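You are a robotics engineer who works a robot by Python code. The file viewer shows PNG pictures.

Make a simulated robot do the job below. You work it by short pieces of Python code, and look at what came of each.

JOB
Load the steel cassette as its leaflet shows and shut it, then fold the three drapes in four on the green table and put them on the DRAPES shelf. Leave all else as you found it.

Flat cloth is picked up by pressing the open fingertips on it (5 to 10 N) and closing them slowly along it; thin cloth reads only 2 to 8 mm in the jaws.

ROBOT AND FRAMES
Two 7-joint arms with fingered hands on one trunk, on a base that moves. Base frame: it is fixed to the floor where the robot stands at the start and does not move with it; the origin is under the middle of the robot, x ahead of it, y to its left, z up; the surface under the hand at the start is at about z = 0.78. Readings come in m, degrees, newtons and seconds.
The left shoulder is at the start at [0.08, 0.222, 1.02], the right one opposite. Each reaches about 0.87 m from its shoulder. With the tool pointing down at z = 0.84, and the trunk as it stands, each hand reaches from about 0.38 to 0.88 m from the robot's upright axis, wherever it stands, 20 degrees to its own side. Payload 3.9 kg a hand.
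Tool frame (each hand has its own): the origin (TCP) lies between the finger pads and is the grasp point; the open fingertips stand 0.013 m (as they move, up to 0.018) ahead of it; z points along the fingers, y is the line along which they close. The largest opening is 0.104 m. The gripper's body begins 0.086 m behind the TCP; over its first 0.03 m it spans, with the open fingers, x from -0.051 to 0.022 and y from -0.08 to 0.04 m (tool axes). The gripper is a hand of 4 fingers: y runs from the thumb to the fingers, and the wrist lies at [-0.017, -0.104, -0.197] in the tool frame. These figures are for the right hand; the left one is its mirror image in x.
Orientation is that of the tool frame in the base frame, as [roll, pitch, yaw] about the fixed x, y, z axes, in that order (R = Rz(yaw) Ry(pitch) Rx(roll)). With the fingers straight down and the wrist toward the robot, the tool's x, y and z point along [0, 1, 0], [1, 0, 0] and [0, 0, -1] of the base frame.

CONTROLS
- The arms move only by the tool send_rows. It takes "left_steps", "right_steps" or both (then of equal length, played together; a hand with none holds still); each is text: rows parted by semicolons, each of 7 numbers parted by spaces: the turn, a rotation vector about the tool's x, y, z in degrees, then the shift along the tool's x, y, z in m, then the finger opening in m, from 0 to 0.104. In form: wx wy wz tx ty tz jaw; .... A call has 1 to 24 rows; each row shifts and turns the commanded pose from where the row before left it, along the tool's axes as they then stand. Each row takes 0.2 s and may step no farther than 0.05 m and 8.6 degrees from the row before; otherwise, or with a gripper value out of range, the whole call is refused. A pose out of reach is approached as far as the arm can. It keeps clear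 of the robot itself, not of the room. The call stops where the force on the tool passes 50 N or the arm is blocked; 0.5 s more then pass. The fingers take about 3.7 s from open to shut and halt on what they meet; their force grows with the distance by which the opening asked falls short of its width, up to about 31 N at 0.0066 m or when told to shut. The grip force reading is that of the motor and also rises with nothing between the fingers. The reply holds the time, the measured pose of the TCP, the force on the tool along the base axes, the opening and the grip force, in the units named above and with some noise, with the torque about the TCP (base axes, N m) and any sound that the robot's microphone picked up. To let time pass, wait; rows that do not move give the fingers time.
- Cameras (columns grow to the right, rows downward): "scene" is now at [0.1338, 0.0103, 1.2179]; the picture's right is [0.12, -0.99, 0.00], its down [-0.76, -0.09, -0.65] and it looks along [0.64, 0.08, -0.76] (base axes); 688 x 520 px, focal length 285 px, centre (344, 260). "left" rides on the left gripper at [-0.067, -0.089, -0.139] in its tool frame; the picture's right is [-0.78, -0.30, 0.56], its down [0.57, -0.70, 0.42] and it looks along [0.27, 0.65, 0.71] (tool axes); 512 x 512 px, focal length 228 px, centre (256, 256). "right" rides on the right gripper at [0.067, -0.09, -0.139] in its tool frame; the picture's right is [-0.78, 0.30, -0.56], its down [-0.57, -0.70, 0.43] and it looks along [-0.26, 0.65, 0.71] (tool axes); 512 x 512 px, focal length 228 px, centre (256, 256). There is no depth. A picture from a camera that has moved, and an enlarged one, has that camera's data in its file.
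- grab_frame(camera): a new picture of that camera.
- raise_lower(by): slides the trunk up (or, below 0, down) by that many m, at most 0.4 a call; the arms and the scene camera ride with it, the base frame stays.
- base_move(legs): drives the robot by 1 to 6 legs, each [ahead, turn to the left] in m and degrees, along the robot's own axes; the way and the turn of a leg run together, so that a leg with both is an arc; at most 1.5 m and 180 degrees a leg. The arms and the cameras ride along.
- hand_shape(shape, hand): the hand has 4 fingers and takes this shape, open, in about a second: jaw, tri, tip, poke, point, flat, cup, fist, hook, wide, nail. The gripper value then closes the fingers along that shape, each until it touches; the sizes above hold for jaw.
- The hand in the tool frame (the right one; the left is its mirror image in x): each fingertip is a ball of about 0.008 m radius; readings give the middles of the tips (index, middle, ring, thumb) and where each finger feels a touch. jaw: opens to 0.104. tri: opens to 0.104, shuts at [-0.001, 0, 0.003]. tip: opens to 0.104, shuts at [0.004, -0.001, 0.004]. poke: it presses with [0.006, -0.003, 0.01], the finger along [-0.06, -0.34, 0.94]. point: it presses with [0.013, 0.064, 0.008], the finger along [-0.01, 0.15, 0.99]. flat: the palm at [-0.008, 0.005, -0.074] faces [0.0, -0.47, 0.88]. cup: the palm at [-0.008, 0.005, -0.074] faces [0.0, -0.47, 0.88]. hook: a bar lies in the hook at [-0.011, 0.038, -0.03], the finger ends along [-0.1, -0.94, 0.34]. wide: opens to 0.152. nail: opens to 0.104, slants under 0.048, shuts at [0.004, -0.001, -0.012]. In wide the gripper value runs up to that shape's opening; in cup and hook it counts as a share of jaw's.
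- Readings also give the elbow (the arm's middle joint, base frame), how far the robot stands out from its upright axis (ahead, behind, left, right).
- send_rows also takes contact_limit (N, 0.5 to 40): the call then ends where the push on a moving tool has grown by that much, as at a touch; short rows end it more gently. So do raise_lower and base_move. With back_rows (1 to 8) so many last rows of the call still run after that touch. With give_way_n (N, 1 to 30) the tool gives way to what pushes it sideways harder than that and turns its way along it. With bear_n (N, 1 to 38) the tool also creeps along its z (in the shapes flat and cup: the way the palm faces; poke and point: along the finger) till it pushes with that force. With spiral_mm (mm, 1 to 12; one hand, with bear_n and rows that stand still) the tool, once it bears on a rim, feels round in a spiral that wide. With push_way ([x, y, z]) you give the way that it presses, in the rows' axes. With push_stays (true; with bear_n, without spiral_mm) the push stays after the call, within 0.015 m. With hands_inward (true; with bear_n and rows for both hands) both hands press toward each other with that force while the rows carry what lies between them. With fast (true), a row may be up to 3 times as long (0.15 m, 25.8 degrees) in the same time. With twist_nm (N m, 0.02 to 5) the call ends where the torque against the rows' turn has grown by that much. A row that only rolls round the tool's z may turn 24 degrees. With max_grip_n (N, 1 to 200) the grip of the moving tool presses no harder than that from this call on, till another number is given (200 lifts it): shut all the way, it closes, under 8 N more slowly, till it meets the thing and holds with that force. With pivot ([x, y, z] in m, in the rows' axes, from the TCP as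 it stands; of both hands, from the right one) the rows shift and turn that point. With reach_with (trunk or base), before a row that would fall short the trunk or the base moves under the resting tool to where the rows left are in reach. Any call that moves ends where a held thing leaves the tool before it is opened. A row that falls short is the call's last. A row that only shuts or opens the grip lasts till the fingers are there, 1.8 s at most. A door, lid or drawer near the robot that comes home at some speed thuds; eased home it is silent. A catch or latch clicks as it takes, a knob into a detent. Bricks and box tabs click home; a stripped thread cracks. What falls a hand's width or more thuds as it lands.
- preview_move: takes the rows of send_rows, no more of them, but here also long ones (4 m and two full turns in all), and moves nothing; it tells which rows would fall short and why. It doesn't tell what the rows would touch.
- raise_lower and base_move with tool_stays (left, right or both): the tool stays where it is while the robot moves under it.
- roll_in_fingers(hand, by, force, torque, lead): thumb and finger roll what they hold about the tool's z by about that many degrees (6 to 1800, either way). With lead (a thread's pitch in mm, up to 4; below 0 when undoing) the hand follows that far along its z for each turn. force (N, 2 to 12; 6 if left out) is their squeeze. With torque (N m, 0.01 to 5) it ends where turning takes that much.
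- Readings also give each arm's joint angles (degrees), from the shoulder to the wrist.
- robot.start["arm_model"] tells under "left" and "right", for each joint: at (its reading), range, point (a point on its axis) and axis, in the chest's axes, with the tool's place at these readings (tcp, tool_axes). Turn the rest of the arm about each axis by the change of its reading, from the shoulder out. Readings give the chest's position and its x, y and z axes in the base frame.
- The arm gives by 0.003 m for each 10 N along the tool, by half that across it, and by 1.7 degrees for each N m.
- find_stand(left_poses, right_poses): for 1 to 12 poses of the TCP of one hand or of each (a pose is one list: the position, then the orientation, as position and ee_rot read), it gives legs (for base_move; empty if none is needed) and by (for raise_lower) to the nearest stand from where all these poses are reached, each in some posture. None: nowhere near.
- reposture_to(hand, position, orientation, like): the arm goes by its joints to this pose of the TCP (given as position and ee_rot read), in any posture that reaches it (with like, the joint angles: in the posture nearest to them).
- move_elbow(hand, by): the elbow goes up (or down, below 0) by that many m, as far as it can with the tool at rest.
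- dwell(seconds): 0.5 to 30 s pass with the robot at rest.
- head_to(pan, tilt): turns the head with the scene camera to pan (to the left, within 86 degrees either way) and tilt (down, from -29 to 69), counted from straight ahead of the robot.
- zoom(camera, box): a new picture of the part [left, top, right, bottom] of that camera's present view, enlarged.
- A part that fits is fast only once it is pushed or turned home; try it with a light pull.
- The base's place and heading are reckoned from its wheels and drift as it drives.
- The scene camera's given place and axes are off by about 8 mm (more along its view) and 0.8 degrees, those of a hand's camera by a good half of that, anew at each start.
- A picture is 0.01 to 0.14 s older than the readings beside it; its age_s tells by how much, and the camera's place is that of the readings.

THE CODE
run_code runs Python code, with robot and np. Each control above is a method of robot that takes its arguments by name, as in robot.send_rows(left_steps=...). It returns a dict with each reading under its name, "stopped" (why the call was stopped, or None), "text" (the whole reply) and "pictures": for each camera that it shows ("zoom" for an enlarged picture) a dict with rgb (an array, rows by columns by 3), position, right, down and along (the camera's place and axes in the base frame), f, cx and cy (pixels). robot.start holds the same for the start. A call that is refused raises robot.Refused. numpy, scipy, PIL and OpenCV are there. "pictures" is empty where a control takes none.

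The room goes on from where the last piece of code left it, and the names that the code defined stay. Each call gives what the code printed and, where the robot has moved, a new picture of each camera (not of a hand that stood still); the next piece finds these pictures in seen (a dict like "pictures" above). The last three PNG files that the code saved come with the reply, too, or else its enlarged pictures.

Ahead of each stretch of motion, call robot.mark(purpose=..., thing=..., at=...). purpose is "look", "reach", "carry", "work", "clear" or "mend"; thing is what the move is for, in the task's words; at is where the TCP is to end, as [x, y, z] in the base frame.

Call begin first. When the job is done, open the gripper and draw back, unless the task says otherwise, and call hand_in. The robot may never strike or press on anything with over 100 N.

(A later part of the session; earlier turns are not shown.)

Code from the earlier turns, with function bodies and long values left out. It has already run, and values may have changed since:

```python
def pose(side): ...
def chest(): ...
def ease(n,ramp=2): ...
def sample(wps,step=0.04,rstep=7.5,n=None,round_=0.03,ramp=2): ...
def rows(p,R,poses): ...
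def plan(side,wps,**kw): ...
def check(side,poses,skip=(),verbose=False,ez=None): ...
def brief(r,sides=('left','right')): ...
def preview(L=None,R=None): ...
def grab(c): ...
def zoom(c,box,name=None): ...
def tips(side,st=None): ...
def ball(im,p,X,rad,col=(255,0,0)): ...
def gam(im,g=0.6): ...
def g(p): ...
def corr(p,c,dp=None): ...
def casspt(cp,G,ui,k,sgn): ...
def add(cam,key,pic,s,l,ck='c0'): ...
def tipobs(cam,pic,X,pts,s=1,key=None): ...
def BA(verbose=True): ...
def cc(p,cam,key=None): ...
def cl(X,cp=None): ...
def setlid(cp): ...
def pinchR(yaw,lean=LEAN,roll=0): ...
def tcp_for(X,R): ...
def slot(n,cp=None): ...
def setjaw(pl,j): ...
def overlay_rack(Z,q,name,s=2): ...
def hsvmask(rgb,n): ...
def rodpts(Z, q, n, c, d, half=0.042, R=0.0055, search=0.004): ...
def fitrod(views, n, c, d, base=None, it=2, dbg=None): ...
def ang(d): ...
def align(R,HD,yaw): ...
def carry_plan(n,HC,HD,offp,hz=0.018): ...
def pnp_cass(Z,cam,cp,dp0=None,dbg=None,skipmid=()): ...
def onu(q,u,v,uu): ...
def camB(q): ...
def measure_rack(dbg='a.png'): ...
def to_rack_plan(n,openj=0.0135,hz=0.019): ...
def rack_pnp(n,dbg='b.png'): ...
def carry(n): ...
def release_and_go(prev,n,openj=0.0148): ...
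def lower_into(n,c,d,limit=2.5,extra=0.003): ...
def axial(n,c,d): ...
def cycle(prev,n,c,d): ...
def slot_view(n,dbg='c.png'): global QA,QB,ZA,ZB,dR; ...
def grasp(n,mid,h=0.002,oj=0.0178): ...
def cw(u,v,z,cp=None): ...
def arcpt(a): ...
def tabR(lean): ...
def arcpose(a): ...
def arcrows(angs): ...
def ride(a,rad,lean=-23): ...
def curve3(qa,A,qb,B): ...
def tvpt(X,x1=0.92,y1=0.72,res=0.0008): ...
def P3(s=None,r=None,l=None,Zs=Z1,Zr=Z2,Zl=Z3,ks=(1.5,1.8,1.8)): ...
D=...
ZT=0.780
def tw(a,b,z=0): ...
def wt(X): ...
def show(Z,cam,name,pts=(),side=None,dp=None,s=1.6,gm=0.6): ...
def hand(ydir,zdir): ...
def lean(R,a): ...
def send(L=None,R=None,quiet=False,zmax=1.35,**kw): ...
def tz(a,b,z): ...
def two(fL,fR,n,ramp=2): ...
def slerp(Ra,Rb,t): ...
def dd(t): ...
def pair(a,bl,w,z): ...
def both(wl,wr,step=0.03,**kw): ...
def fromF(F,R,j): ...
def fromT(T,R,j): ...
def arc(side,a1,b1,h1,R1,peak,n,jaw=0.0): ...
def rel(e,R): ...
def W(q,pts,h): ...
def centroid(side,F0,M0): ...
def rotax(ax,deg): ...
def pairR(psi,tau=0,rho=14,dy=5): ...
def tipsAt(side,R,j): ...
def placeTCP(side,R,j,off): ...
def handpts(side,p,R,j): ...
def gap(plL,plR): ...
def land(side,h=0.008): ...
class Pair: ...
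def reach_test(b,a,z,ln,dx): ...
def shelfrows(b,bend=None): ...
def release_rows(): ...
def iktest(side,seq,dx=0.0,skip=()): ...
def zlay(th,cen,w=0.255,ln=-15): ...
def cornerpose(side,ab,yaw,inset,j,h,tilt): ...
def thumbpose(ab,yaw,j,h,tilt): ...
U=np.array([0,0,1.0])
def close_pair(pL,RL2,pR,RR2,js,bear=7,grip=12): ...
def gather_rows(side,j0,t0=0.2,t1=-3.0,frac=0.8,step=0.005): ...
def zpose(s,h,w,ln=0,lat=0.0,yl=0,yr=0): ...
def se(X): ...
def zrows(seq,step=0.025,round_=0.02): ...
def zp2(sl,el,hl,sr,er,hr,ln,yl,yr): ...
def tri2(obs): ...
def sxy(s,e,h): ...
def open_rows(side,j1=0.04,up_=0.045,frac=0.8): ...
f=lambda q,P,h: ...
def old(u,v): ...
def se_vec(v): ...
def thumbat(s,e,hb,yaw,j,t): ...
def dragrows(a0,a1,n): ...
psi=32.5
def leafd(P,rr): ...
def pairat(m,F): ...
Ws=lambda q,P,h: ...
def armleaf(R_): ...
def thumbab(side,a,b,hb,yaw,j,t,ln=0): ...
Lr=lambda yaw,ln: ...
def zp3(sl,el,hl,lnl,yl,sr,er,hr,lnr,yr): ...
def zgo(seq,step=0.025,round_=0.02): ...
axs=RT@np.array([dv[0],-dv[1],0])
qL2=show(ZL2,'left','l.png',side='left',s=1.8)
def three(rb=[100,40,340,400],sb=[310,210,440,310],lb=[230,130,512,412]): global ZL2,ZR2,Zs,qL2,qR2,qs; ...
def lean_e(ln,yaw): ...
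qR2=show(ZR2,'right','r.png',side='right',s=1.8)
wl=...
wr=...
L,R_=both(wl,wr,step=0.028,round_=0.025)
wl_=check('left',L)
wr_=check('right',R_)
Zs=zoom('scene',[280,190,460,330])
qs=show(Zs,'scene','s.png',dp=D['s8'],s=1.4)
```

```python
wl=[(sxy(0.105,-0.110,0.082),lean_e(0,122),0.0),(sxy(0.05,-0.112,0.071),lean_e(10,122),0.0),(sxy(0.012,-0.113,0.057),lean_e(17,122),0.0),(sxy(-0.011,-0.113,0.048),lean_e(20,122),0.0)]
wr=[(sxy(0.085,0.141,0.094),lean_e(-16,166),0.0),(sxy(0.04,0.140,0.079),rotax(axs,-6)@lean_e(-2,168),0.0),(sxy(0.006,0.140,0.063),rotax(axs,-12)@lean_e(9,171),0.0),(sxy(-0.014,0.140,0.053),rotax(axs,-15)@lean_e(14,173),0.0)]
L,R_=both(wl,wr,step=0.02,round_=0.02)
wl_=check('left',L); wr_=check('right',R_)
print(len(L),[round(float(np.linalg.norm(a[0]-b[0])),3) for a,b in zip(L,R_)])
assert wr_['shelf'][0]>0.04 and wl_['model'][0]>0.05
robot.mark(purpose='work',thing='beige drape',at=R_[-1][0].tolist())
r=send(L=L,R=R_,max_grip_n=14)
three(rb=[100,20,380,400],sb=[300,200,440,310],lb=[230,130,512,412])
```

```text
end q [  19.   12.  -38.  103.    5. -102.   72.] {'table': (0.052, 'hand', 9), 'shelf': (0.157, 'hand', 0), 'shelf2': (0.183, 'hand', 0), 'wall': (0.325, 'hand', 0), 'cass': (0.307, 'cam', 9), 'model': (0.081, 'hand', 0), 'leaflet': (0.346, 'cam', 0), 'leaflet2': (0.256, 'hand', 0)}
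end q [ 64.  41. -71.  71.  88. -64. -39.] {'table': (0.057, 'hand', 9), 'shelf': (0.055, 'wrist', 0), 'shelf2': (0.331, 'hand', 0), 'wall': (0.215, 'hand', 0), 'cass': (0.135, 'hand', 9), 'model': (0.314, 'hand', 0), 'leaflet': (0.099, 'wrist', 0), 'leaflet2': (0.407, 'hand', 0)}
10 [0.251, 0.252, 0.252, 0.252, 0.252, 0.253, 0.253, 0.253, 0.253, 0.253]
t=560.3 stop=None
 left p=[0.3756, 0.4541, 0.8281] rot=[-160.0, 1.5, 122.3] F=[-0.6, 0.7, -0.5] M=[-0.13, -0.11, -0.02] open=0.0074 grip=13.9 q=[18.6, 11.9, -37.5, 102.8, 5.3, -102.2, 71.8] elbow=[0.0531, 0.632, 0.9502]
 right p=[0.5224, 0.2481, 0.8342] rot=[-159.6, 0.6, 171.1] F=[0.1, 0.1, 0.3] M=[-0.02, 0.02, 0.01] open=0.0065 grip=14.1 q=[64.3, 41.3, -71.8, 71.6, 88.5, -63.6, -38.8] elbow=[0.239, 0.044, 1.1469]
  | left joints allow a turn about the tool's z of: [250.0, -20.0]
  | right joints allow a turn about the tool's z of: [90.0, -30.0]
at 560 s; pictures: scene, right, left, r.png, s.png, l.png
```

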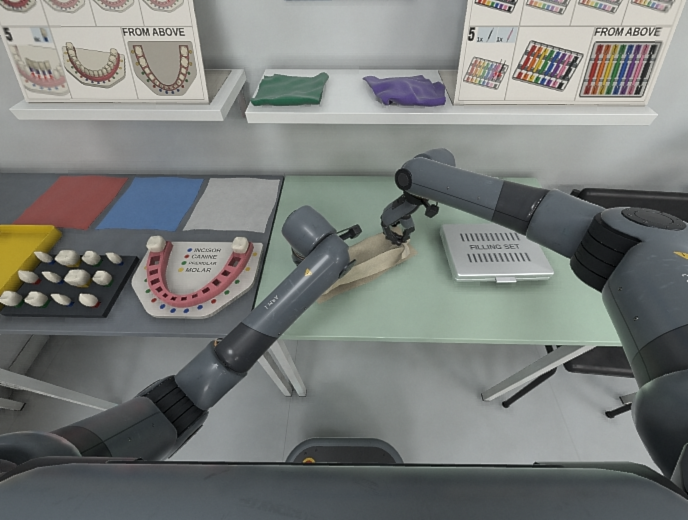

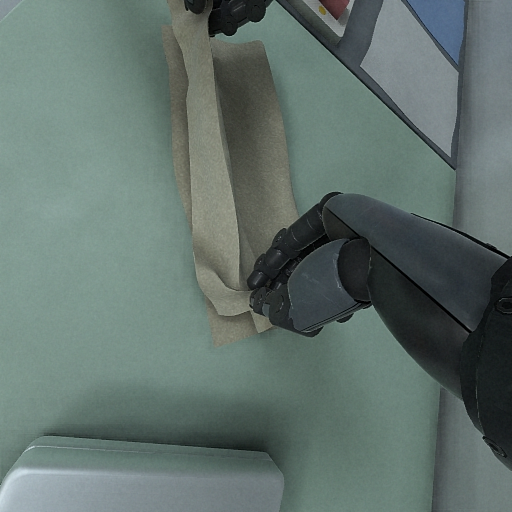

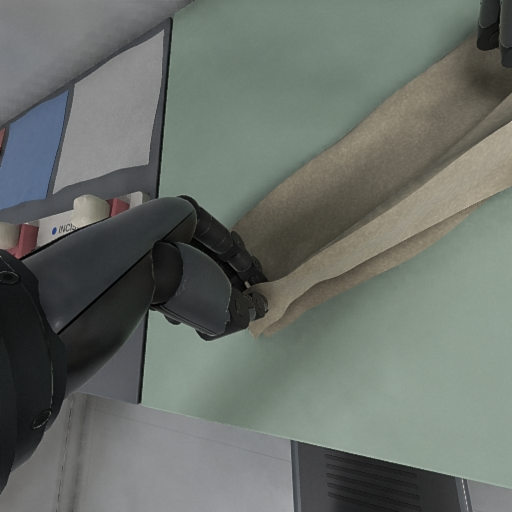

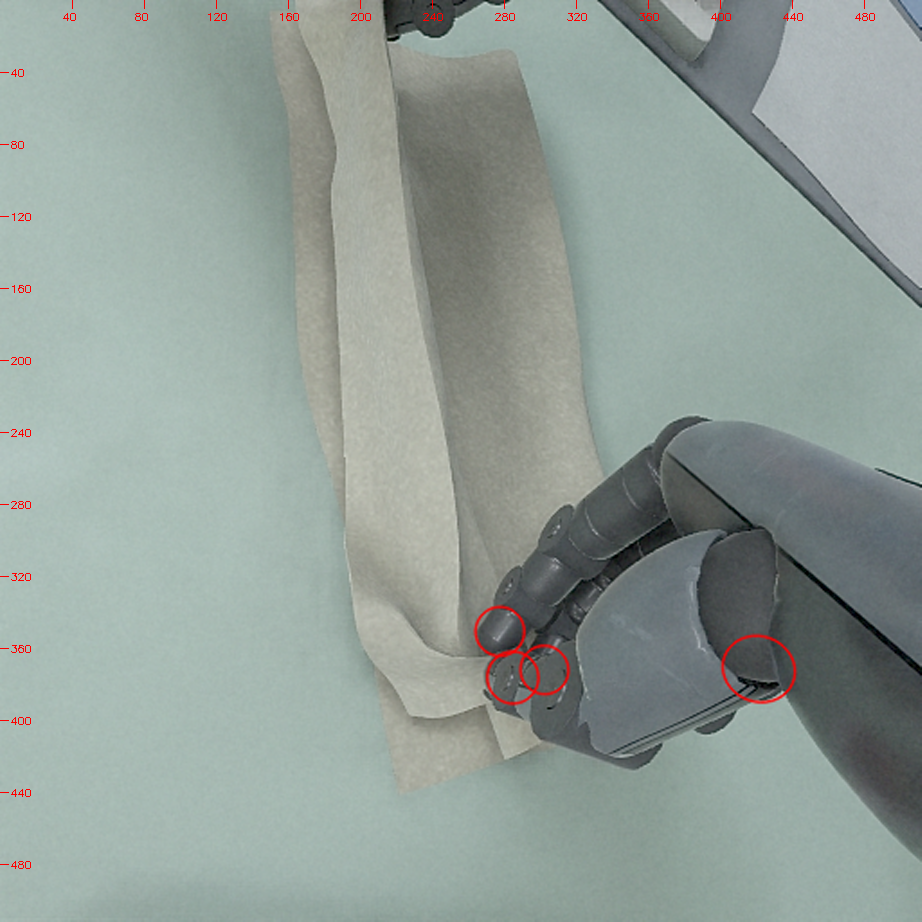

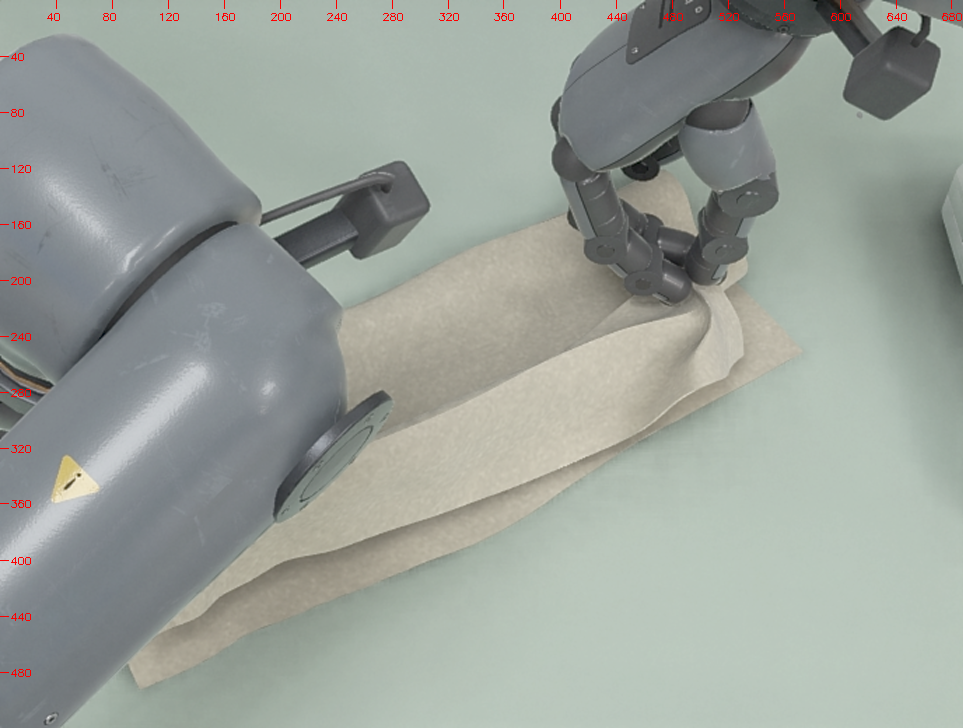

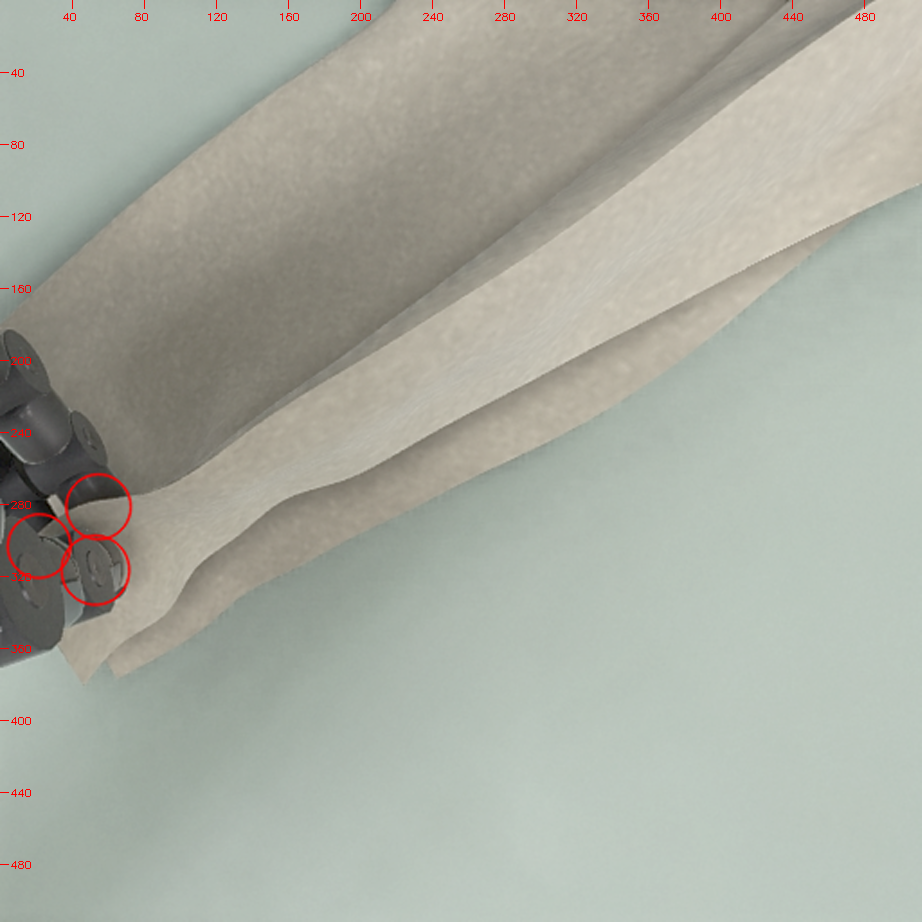

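```python
hr=[(335,150),(340,350),(345,520),(360,630),(408,716)]
hl=[(195,568),(350,476),(600,347),(830,228),(920,183)]
hs=[(215,598),(290,562),(450,507),(640,433),(728,378),(744,357)]
for h in (0.005,0.015,0.025):
    print(h,'R',f(qR2,np.array(hr)/1.8,h)); print('    L',f(qL2,np.array(hl)/1.8,h)); print('    S',f(qs,np.array(hs)/1.4,h))
print('crease R',f(qR2,np.array([(515,52),(570,260),(602,470)])/1.8,0.008))
print('crease S',f(qs,np.array([(345,315),(490,241),(570,212),(675,176)])/1.4,0.008))
print('lower hem',f(qL2,np.array([(118,678),(480,472),(680,352)])/1.8,0.002),f(qR2,np.array([(400,795),(298,350)])/1.8,0.002))
```

```text
0.005 R [[-0.025, -0.08], [-0.038, 0.008], [-0.049, 0.076], [-0.05, 0.118], [-0.039, 0.153]]
    L [[-0.025, -0.101], [-0.029, -0.052], [-0.038, 0.013], [-0.045, 0.064], [-0.048, 0.082]]
    S [[-0.021, -0.093], [-0.022, -0.059], [-0.035, 0.009], [-0.046, 0.096], [-0.043, 0.145], [-0.038, 0.158]]
0.015 R [[-0.028, -0.07], [-0.041, 0.014], [-0.051, 0.078], [-0.052, 0.118], [-0.041, 0.151]]
    L [[-0.026, -0.099], [-0.03, -0.052], [-0.039, 0.01], [-0.046, 0.058], [-0.049, 0.075]]
    S [[-0.026, -0.095], [-0.028, -0.063], [-0.04, 0.004], [-0.051, 0.09], [-0.048, 0.139], [-0.043, 0.152]]
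0.025 R [[-0.031, -0.06], [-0.043, 0.019], [-0.053, 0.08], [-0.054, 0.118], [-0.044, 0.15]]
    L [[-0.028, -0.097], [-0.031, -0.052], [-0.04, 0.007], [-0.046, 0.053], [-0.049, 0.069]]
    S [[-0.032, -0.098], [-0.033, -0.066], [-0.045, 0.0], [-0.056, 0.085], [-0.053, 0.132], [-0.048, 0.145]]
crease R [[0.076, -0.15], [0.081, -0.04], [0.073, 0.066]]
crease S [[0.07, 0.026], [0.072, 0.103], [0.067, 0.144], [0.059, 0.198]]
lower hem [[-0.037, -0.139], [-0.046, -0.027], [-0.049, 0.025]] [[-0.046, 0.181], [-0.054, 0.007]]
at 560 s; pictures: none, as the robot has not moved
```

```python
wl=[(sxy(-0.024,-0.113,0.043),lean_e(20,122),0.0),(sxy(-0.022,-0.113,0.032),lean_e(14,122),0.0),(sxy(-0.016,-0.113,0.024),lean_e(6,122),0.0)]
wr=[(sxy(-0.019,0.141,0.048),rotax(axs,-15)@lean_e(14,173),0.0),(sxy(-0.017,0.141,0.037),rotax(axs,-10)@lean_e(10,171),0.0),(sxy(-0.014,0.140,0.027),rotax(axs,-3)@lean_e(4,169),0.0)]
L,R_=both(wl,wr,step=0.009,round_=0.006)
robot.mark(purpose='work',thing='beige drape',at=R_[-1][0].tolist())
r=send(L=L,R=R_,max_grip_n=14)
three(rb=[100,20,380,400],sb=[300,200,440,310],lb=[230,130,512,412])
```

```text
t=562.1 stop=None
 left p=[0.3727, 0.4516, 0.8033] rot=[-173.9, 0.4, 121.8] F=[-1.0, 0.8, -0.1] M=[-0.11, -0.18, -0.06] open=0.0074 grip=13.9 q=[15.8, 15.4, -48.2, 102.5, -8.6, -95.2, 79.6] elbow=[0.035, 0.6469, 0.946]
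 right p=[0.5224, 0.2473, 0.8066] rot=[-174.9, -0.8, 168.6] F=[0.2, 0.1, 0.1] M=[-0.01, 0.03, 0.01] open=0.0065 grip=13.9 q=[55.7, 43.5, -63.5, 70.0, 97.3, -55.3, -49.9] elbow=[0.2178, 0.0211, 1.118]
  | left joints allow a turn about the tool's z of: [260.0, -40.0]
  | right joints allow a turn about the tool's z of: [110.0, -30.0]
at 563 s; pictures: scene, right, left, r.png, s.png, l.png
```

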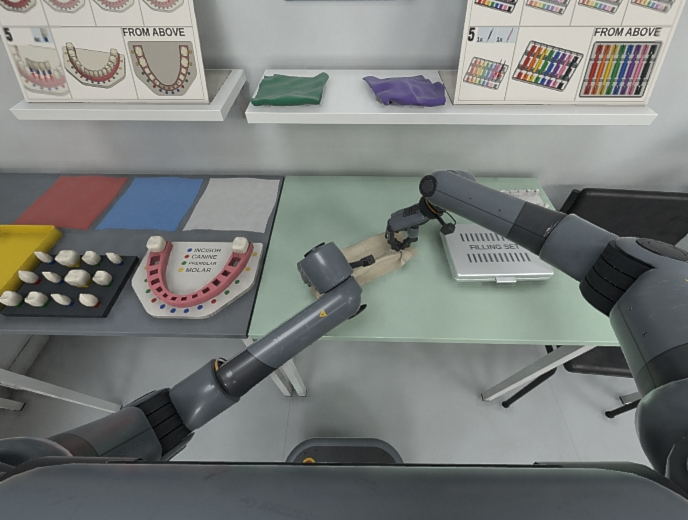

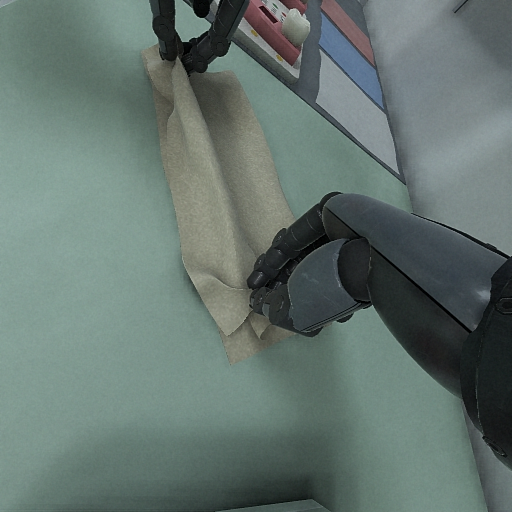

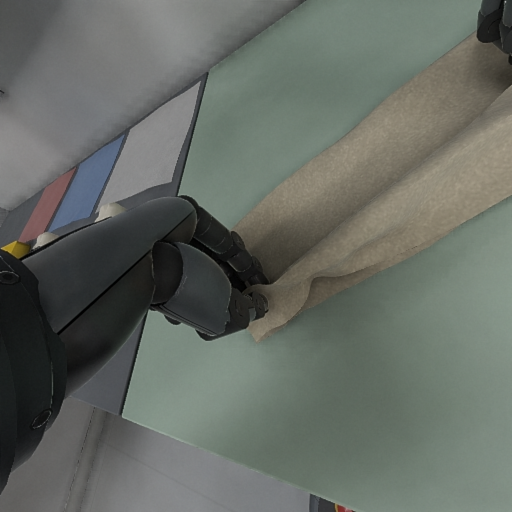

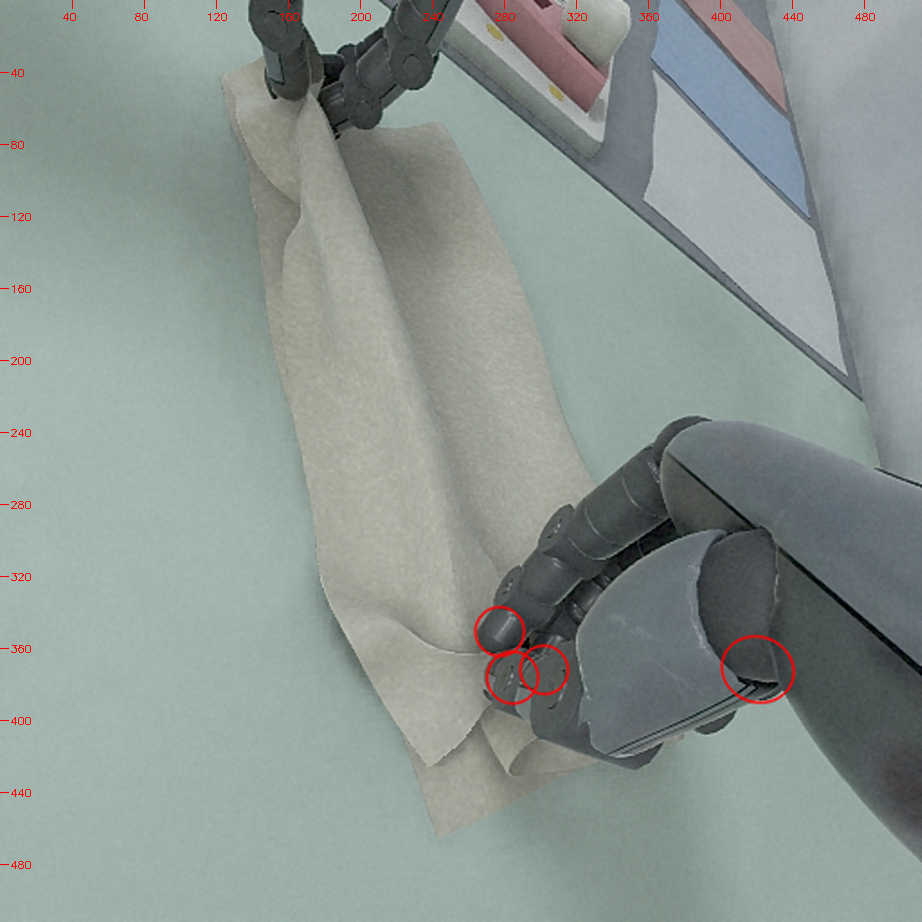

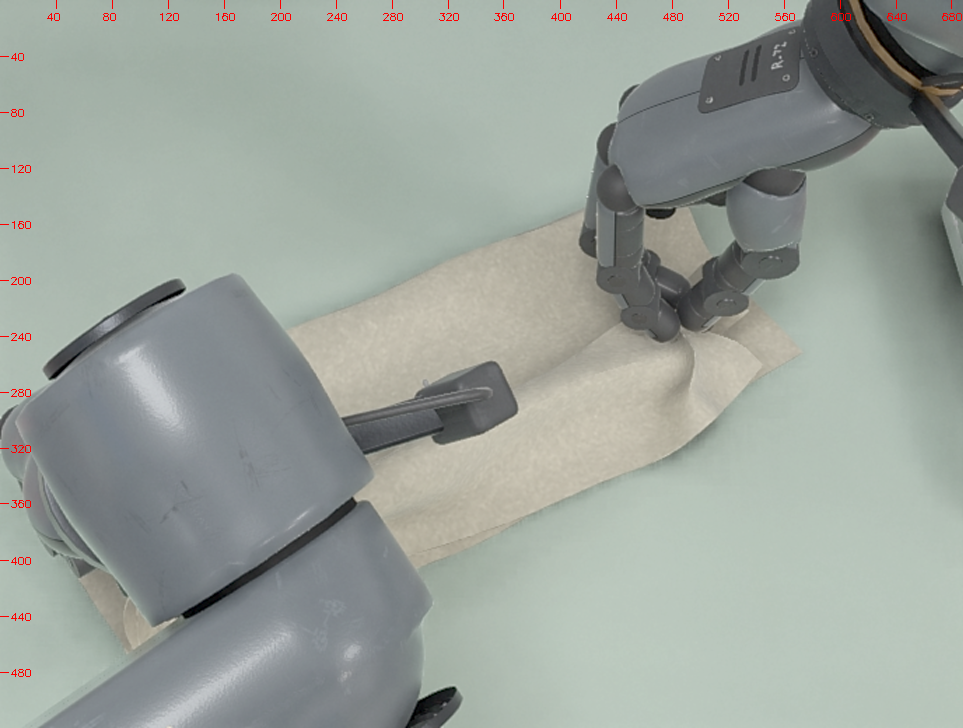

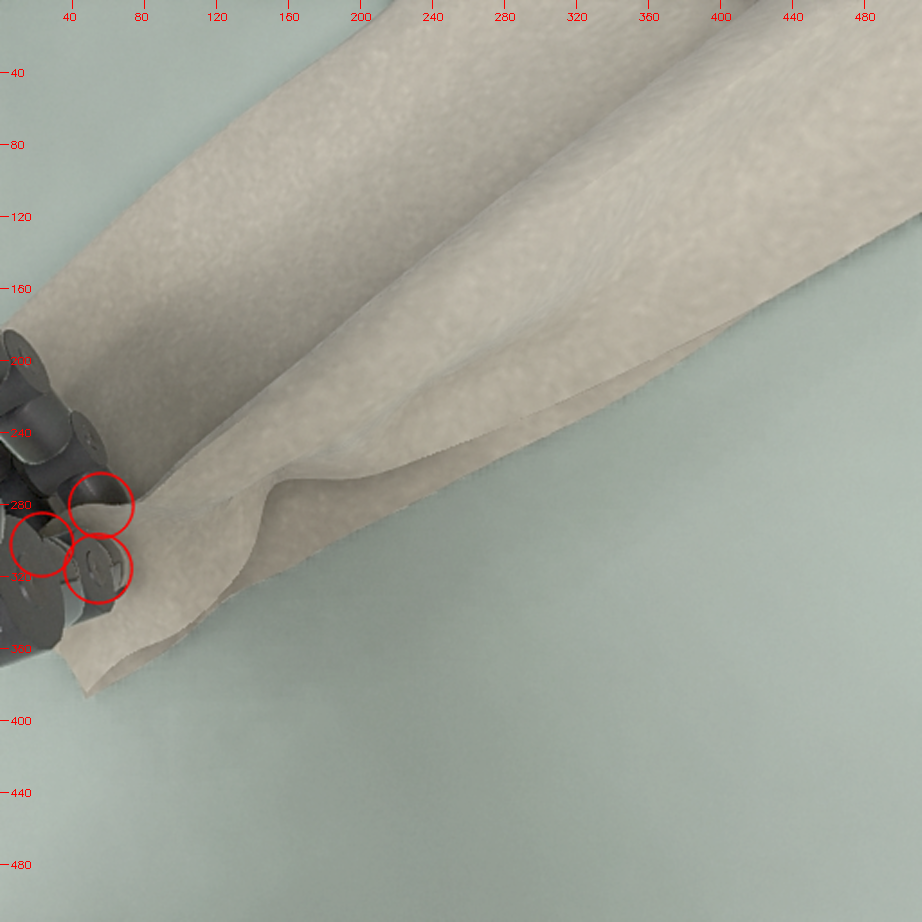

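```python
L=open_rows('left',frac=0.1,up_=0.05); R_=open_rows('right',frac=0.7,up_=0.05)
robot.mark(purpose='clear',thing='beige drape',at=R_[-1][0].tolist())
r=send(L=L,R=R_)
three(rb=[100,20,400,420],sb=[300,200,440,320],lb=[150,20,512,412])
```

```text
t=564.7 stop=None
 left p=[0.3717, 0.4501, 0.8534] rot=[-173.8, 0.3, 121.8] F=[-1.0, 0.9, -0.5] M=[-0.12, -0.18, -0.05] open=0.0403 grip=0.1 q=[17.9, 14.3, -45.9, 108.1, -7.7, -102.7, 76.5] elbow=[0.0459, 0.6409, 0.9501]
 right p=[0.5204, 0.2362, 0.8561] rot=[-174.8, -0.8, 168.6] F=[0.3, 0.1, -0.1] M=[-0.02, 0.05, 0.02] open=0.0392 grip=0.1 q=[57.9, 49.7, -62.7, 77.3, 99.0, -58.1, -46.3] elbow=[0.2143, -0.0019, 1.1441]
  | left joints allow a turn about the tool's z of: [270.0, -20.0]
  | right joints allow a turn about the tool's z of: [190.0, -40.0]
at 565 s; pictures: scene, right, left, r.png, s.png, l.png
```

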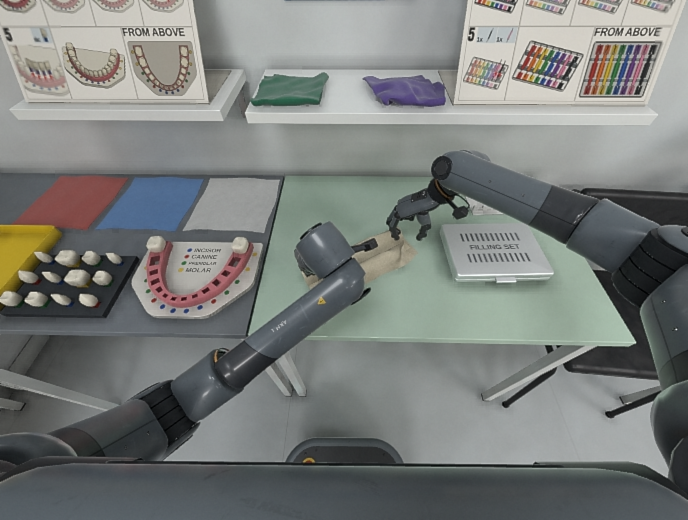

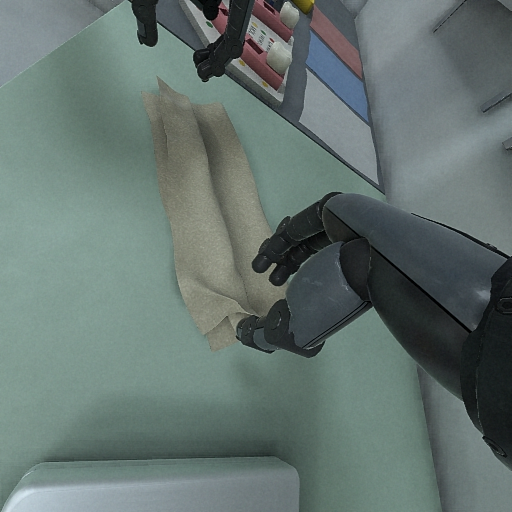

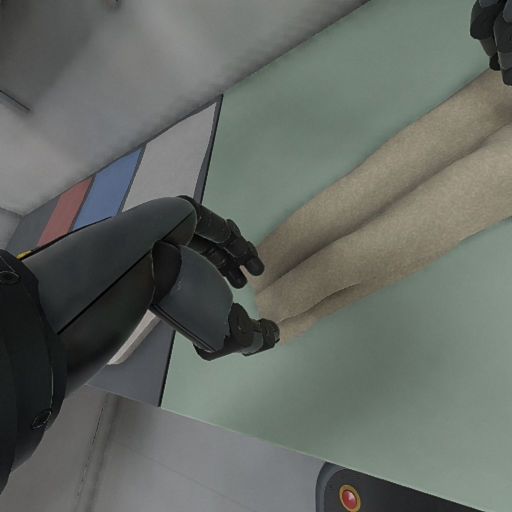

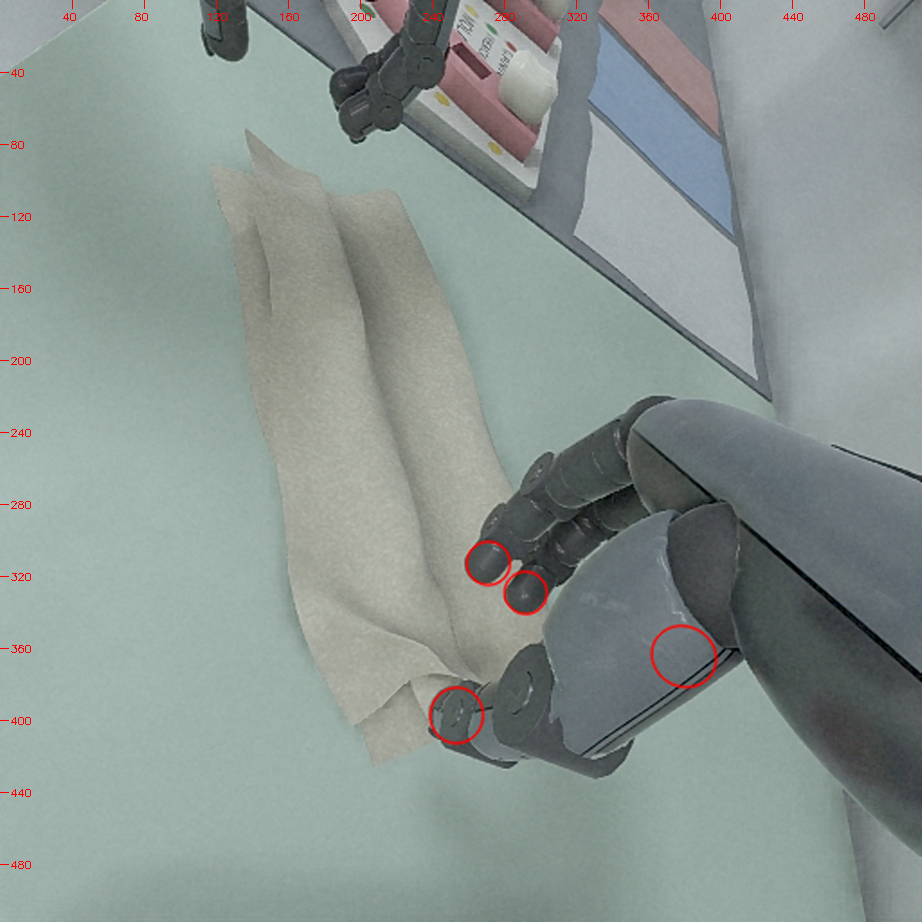

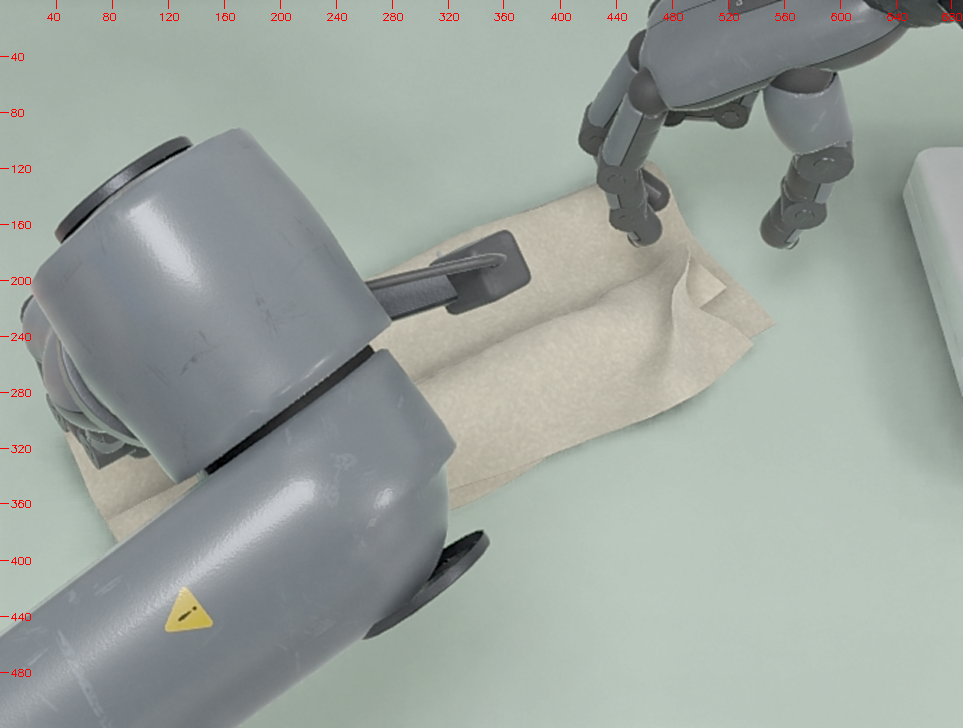

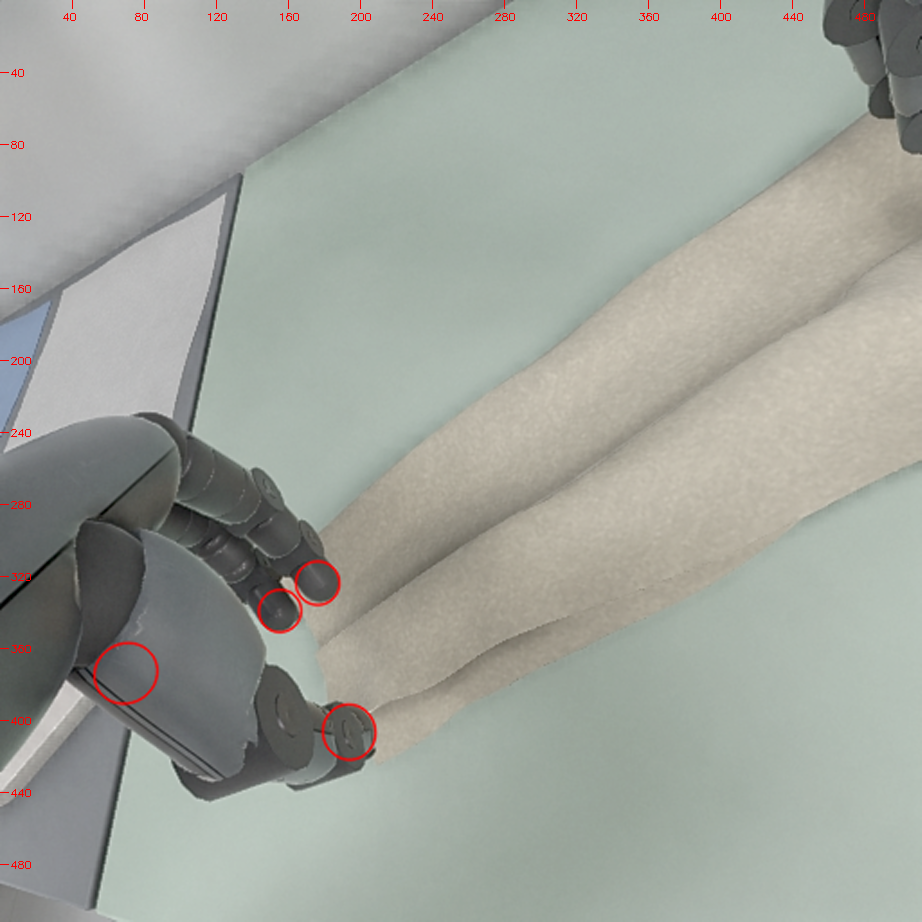

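```python
Za=zoom('right',[130,60,240,170]); qa=show(Za,'right','r.png',s=1.8)
Zb=zoom('scene',[375,215,430,275]); qb=show(Zb,'scene','s.png',dp=D['s8'],s=1.4)
print('R: LL,LR,creaseL',f(qR2,np.array([(211,166),(374,767),(397,191)])/1.8,0.003))
print('R: UR',f(qR2,np.array([(354,726)])/1.8,0.008),'UL',[f(qR2,np.array([(246,129)])/1.8,h) for h in (0.01,0.02,0.03)])
print('R: crease',f(qR2,np.array([(460,330),(510,485)])/1.8,0.006),'hem',f(qR2,np.array([(250,380),(282,490),(290,575)])/1.8,0.004))
print('S: LR, creaseR, UR',f(qs,np.array([(775,324),(652,161),(753,343)])/1.4,0.004),'crease',f(qs,np.array([(370,275),(500,219),(595,188)])/1.4,0.006))
print('L: LL',f(qL2,np.array([(378,764)])/1.8,0.003),'crease',f(qL2,np.array([(320,535),(540,358),(650,268),(865,115)])/1.8,0.006),'hem',f(qL2,np.array([(560,664),(740,565),(920,460)])/1.8,0.004),'ridge back',f(qL2,np.array([(320,650),(600,458),(850,290)])/1.8,0.012))
print(psi)
```

```text
R: LL,LR,creaseL [[-0.042, -0.137], [-0.046, 0.181], [0.079, -0.159]]
R: UR [[-0.052, 0.163]] UL [[[-0.019, -0.164]], [[-0.024, -0.149]], [[-0.029, -0.134]]]
R: crease [[0.084, -0.043], [0.077, 0.066]] hem [[-0.053, -0.001], [-0.052, 0.056], [-0.059, 0.096]]
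S: LR, creaseR, UR [[-0.049, 0.181], [0.064, 0.198], [-0.052, 0.165]] crease [[0.075, 0.037], [0.071, 0.11], [0.063, 0.161]]
L: LL [[-0.039, -0.138]] crease [[0.075, -0.107], [0.073, 0.03], [0.073, 0.088], [0.063, 0.178]] hem [[-0.046, -0.053], [-0.052, 0.016], [-0.056, 0.074]] ridge back [[0.017, -0.134], [0.009, 0.011], [0.002, 0.108]]
32.5
at 565 s; pictures: r.png, s.png
```

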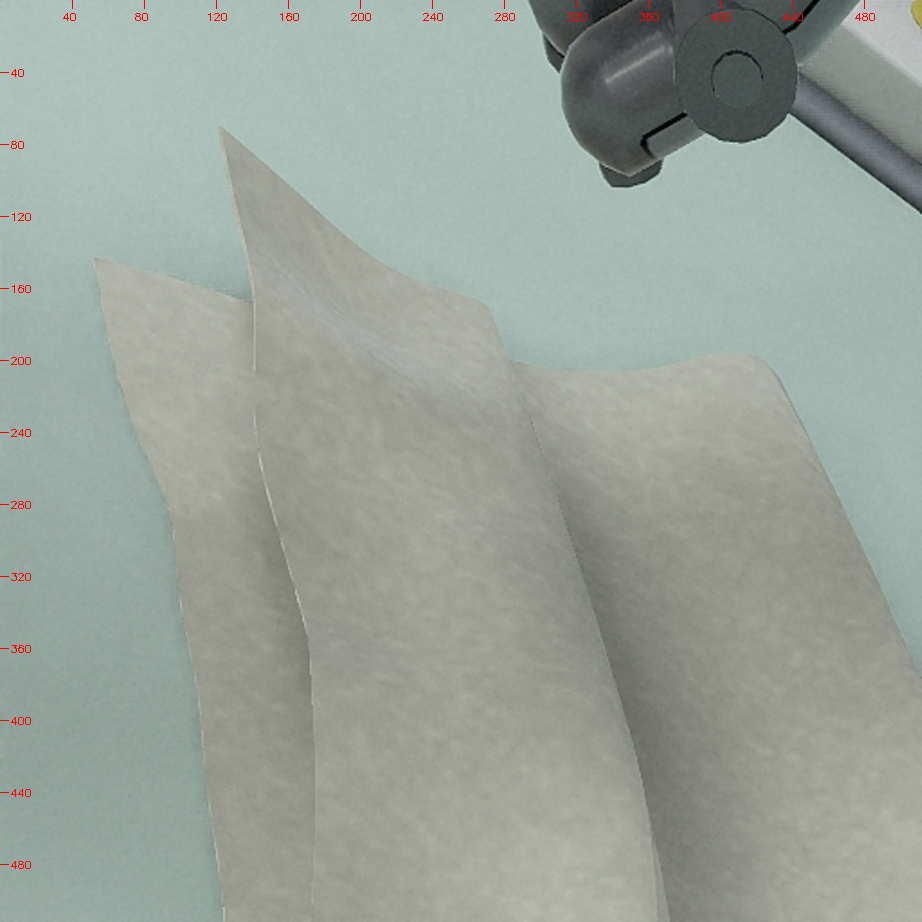

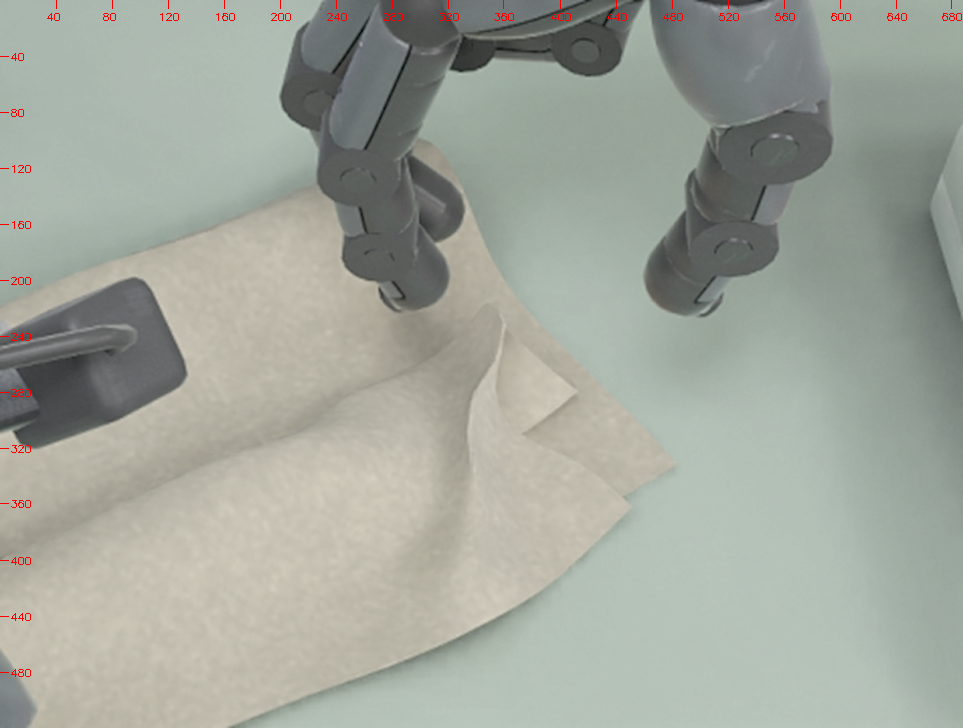

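```python
psi=33.5
RLq,RRq,c,nn=pairR(psi,1.0,rho=15)
Mx=sxy(0.0115,0.024,0)
pL=placeTCP('left',RLq,0.045,0.049)-0.004*nn; pR=placeTCP('right',RRq,0.045,-0.050)
pL[2]=ZT+0.045; pR[2]=ZT+0.05
print('tips L',[se(pL+t).tolist() for t in tipsAt('left',RLq,0.045)]); print('tips R',[se(pR+t).tolist() for t in tipsAt('right',RRq,0.045)])
print('gap',gap([(pL,RLq,0.045)],[(pR,RRq,0.045)]))
pl0,Rl0=pose('left'); pr0,Rr0=pose('right')
wl=[(sxy(0.04,-0.06,0.085),slerp(Rl0,RLq,0.4),0.045),(pL+U*0.025+c*0.01-nn*0.01,slerp(Rl0,RLq,0.85),0.045),(pL,RLq,0.045)]
wr=[(sxy(-0.055,0.11,0.09),slerp(Rr0,RRq,0.4),0.045),(pR+U*0.03-c*0.025+nn*0.015,slerp(Rr0,RRq,0.85),0.045),(pR,RRq,0.045)]
L,R_=both(wl,wr,step=0.03,rstep=8)
print(len(L),gap(L,R_)); check('left',L); check('right',R_); preview(L,R_)
```

```text
tips L [[0.043, 0.051, 0.045], [0.062, 0.054, 0.04], [0.059, -0.01, 0.041]]
tips R [[-0.023, 0.052, 0.05], [-0.042, 0.053, 0.045], [-0.034, -0.01, 0.046]]
gap [0.019]
19 [0.17  0.161 0.15  0.14  0.131 0.123 0.117 0.11  0.098 0.087 0.077 0.069
 0.063 0.059 0.057 0.049 0.033 0.023 0.019]
end q [ 49.  14. -34.  58.  72. -67. -33.] {'table': (0.055, 'hand', 18), 'shelf': (0.092, 'wrist', 18), 'shelf2': (0.148, 'wrist', 16), 'wall': (0.29, 'hand', 15), 'cass': (0.229, 'hand', 18), 'model': (0.121, 'fore', 9), 'leaflet': (0.302, 'hand', 15), 'leaflet2': (0.227, 'wrist', 16)}
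end q [  28.   21.  -58.   97.   -7. -100.  119.] {'table': (0.06, 'hand', 18), 'shelf': (0.089, 'wrist', 0), 'shelf2': (0.318, 'cam', 18), 'wall': (0.305, 'hand', 0), 'cass': (0.128, 'hand', 0), 'model': (0.23, 'cam', 18), 'leaflet': (0.129, 'wrist', 0), 'leaflet2': (0.395, 'cam', 18)}
every row is in reach
left fingertips at the last pose, as now bent (base frame): [[0.515, 0.357, 0.827], [0.532, 0.365, 0.821], [0.543, 0.414, 0.871], [0.496, 0.41, 0.822]]
right fingertips at the last pose, as now bent (base frame): [[0.462, 0.317, 0.83], [0.447, 0.305, 0.825], [0.398, 0.313, 0.874], [0.42, 0.356, 0.826]]
at 565 s; pictures: scene
```

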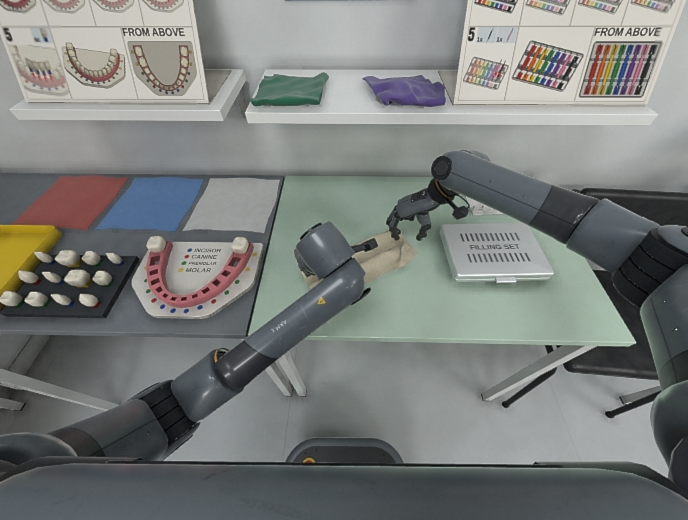

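```python
robot.mark(purpose='reach',thing='beige drape',at=pR.tolist())
r=send(L=L,R=R_)
ZR2=grab('right'); qR2=show(ZR2,'right','r.png',side='right',s=1.8,pts=land('right',0.004))
ZL2=grab('left'); qL2=show(ZL2,'left','l.png',side='left',s=1.8,pts=land('left',0.004))
Zs=zoom('scene',[290,200,440,320]); qs=show(Zs,'scene','s.png',dp=D['s8'],s=1.4)
```

```text
t=569.0 stop=None
 left p=[0.5101, 0.385, 0.8262] rot=[177.7, 14.2, 28.1] F=[-0.8, 0.9, -0.3] M=[-0.14, -0.1, 0.09] open=0.0448 grip=0.1 q=[49.0, 15.7, -36.4, 60.0, 73.2, -65.6, -32.4] elbow=[0.1821, 0.6291, 1.05]
 right p=[0.4371, 0.3319, 0.8304] rot=[177.7, -14.9, 39.1] F=[0.2, 0.4, -0.1] M=[-0.06, 0.02, -0.06] open=0.0443 grip=0.1 q=[31.4, 23.7, -60.8, 98.2, -2.3, -99.9, 122.7] elbow=[0.1401, 0.078, 0.9902]
  | left joints allow a turn about the tool's z of: [20.0, -20.0]
  | right joints allow a turn about the tool's z of: [40.0, -360.0]
at 569 s; pictures: scene, right, left, r.png, l.png, s.png
```

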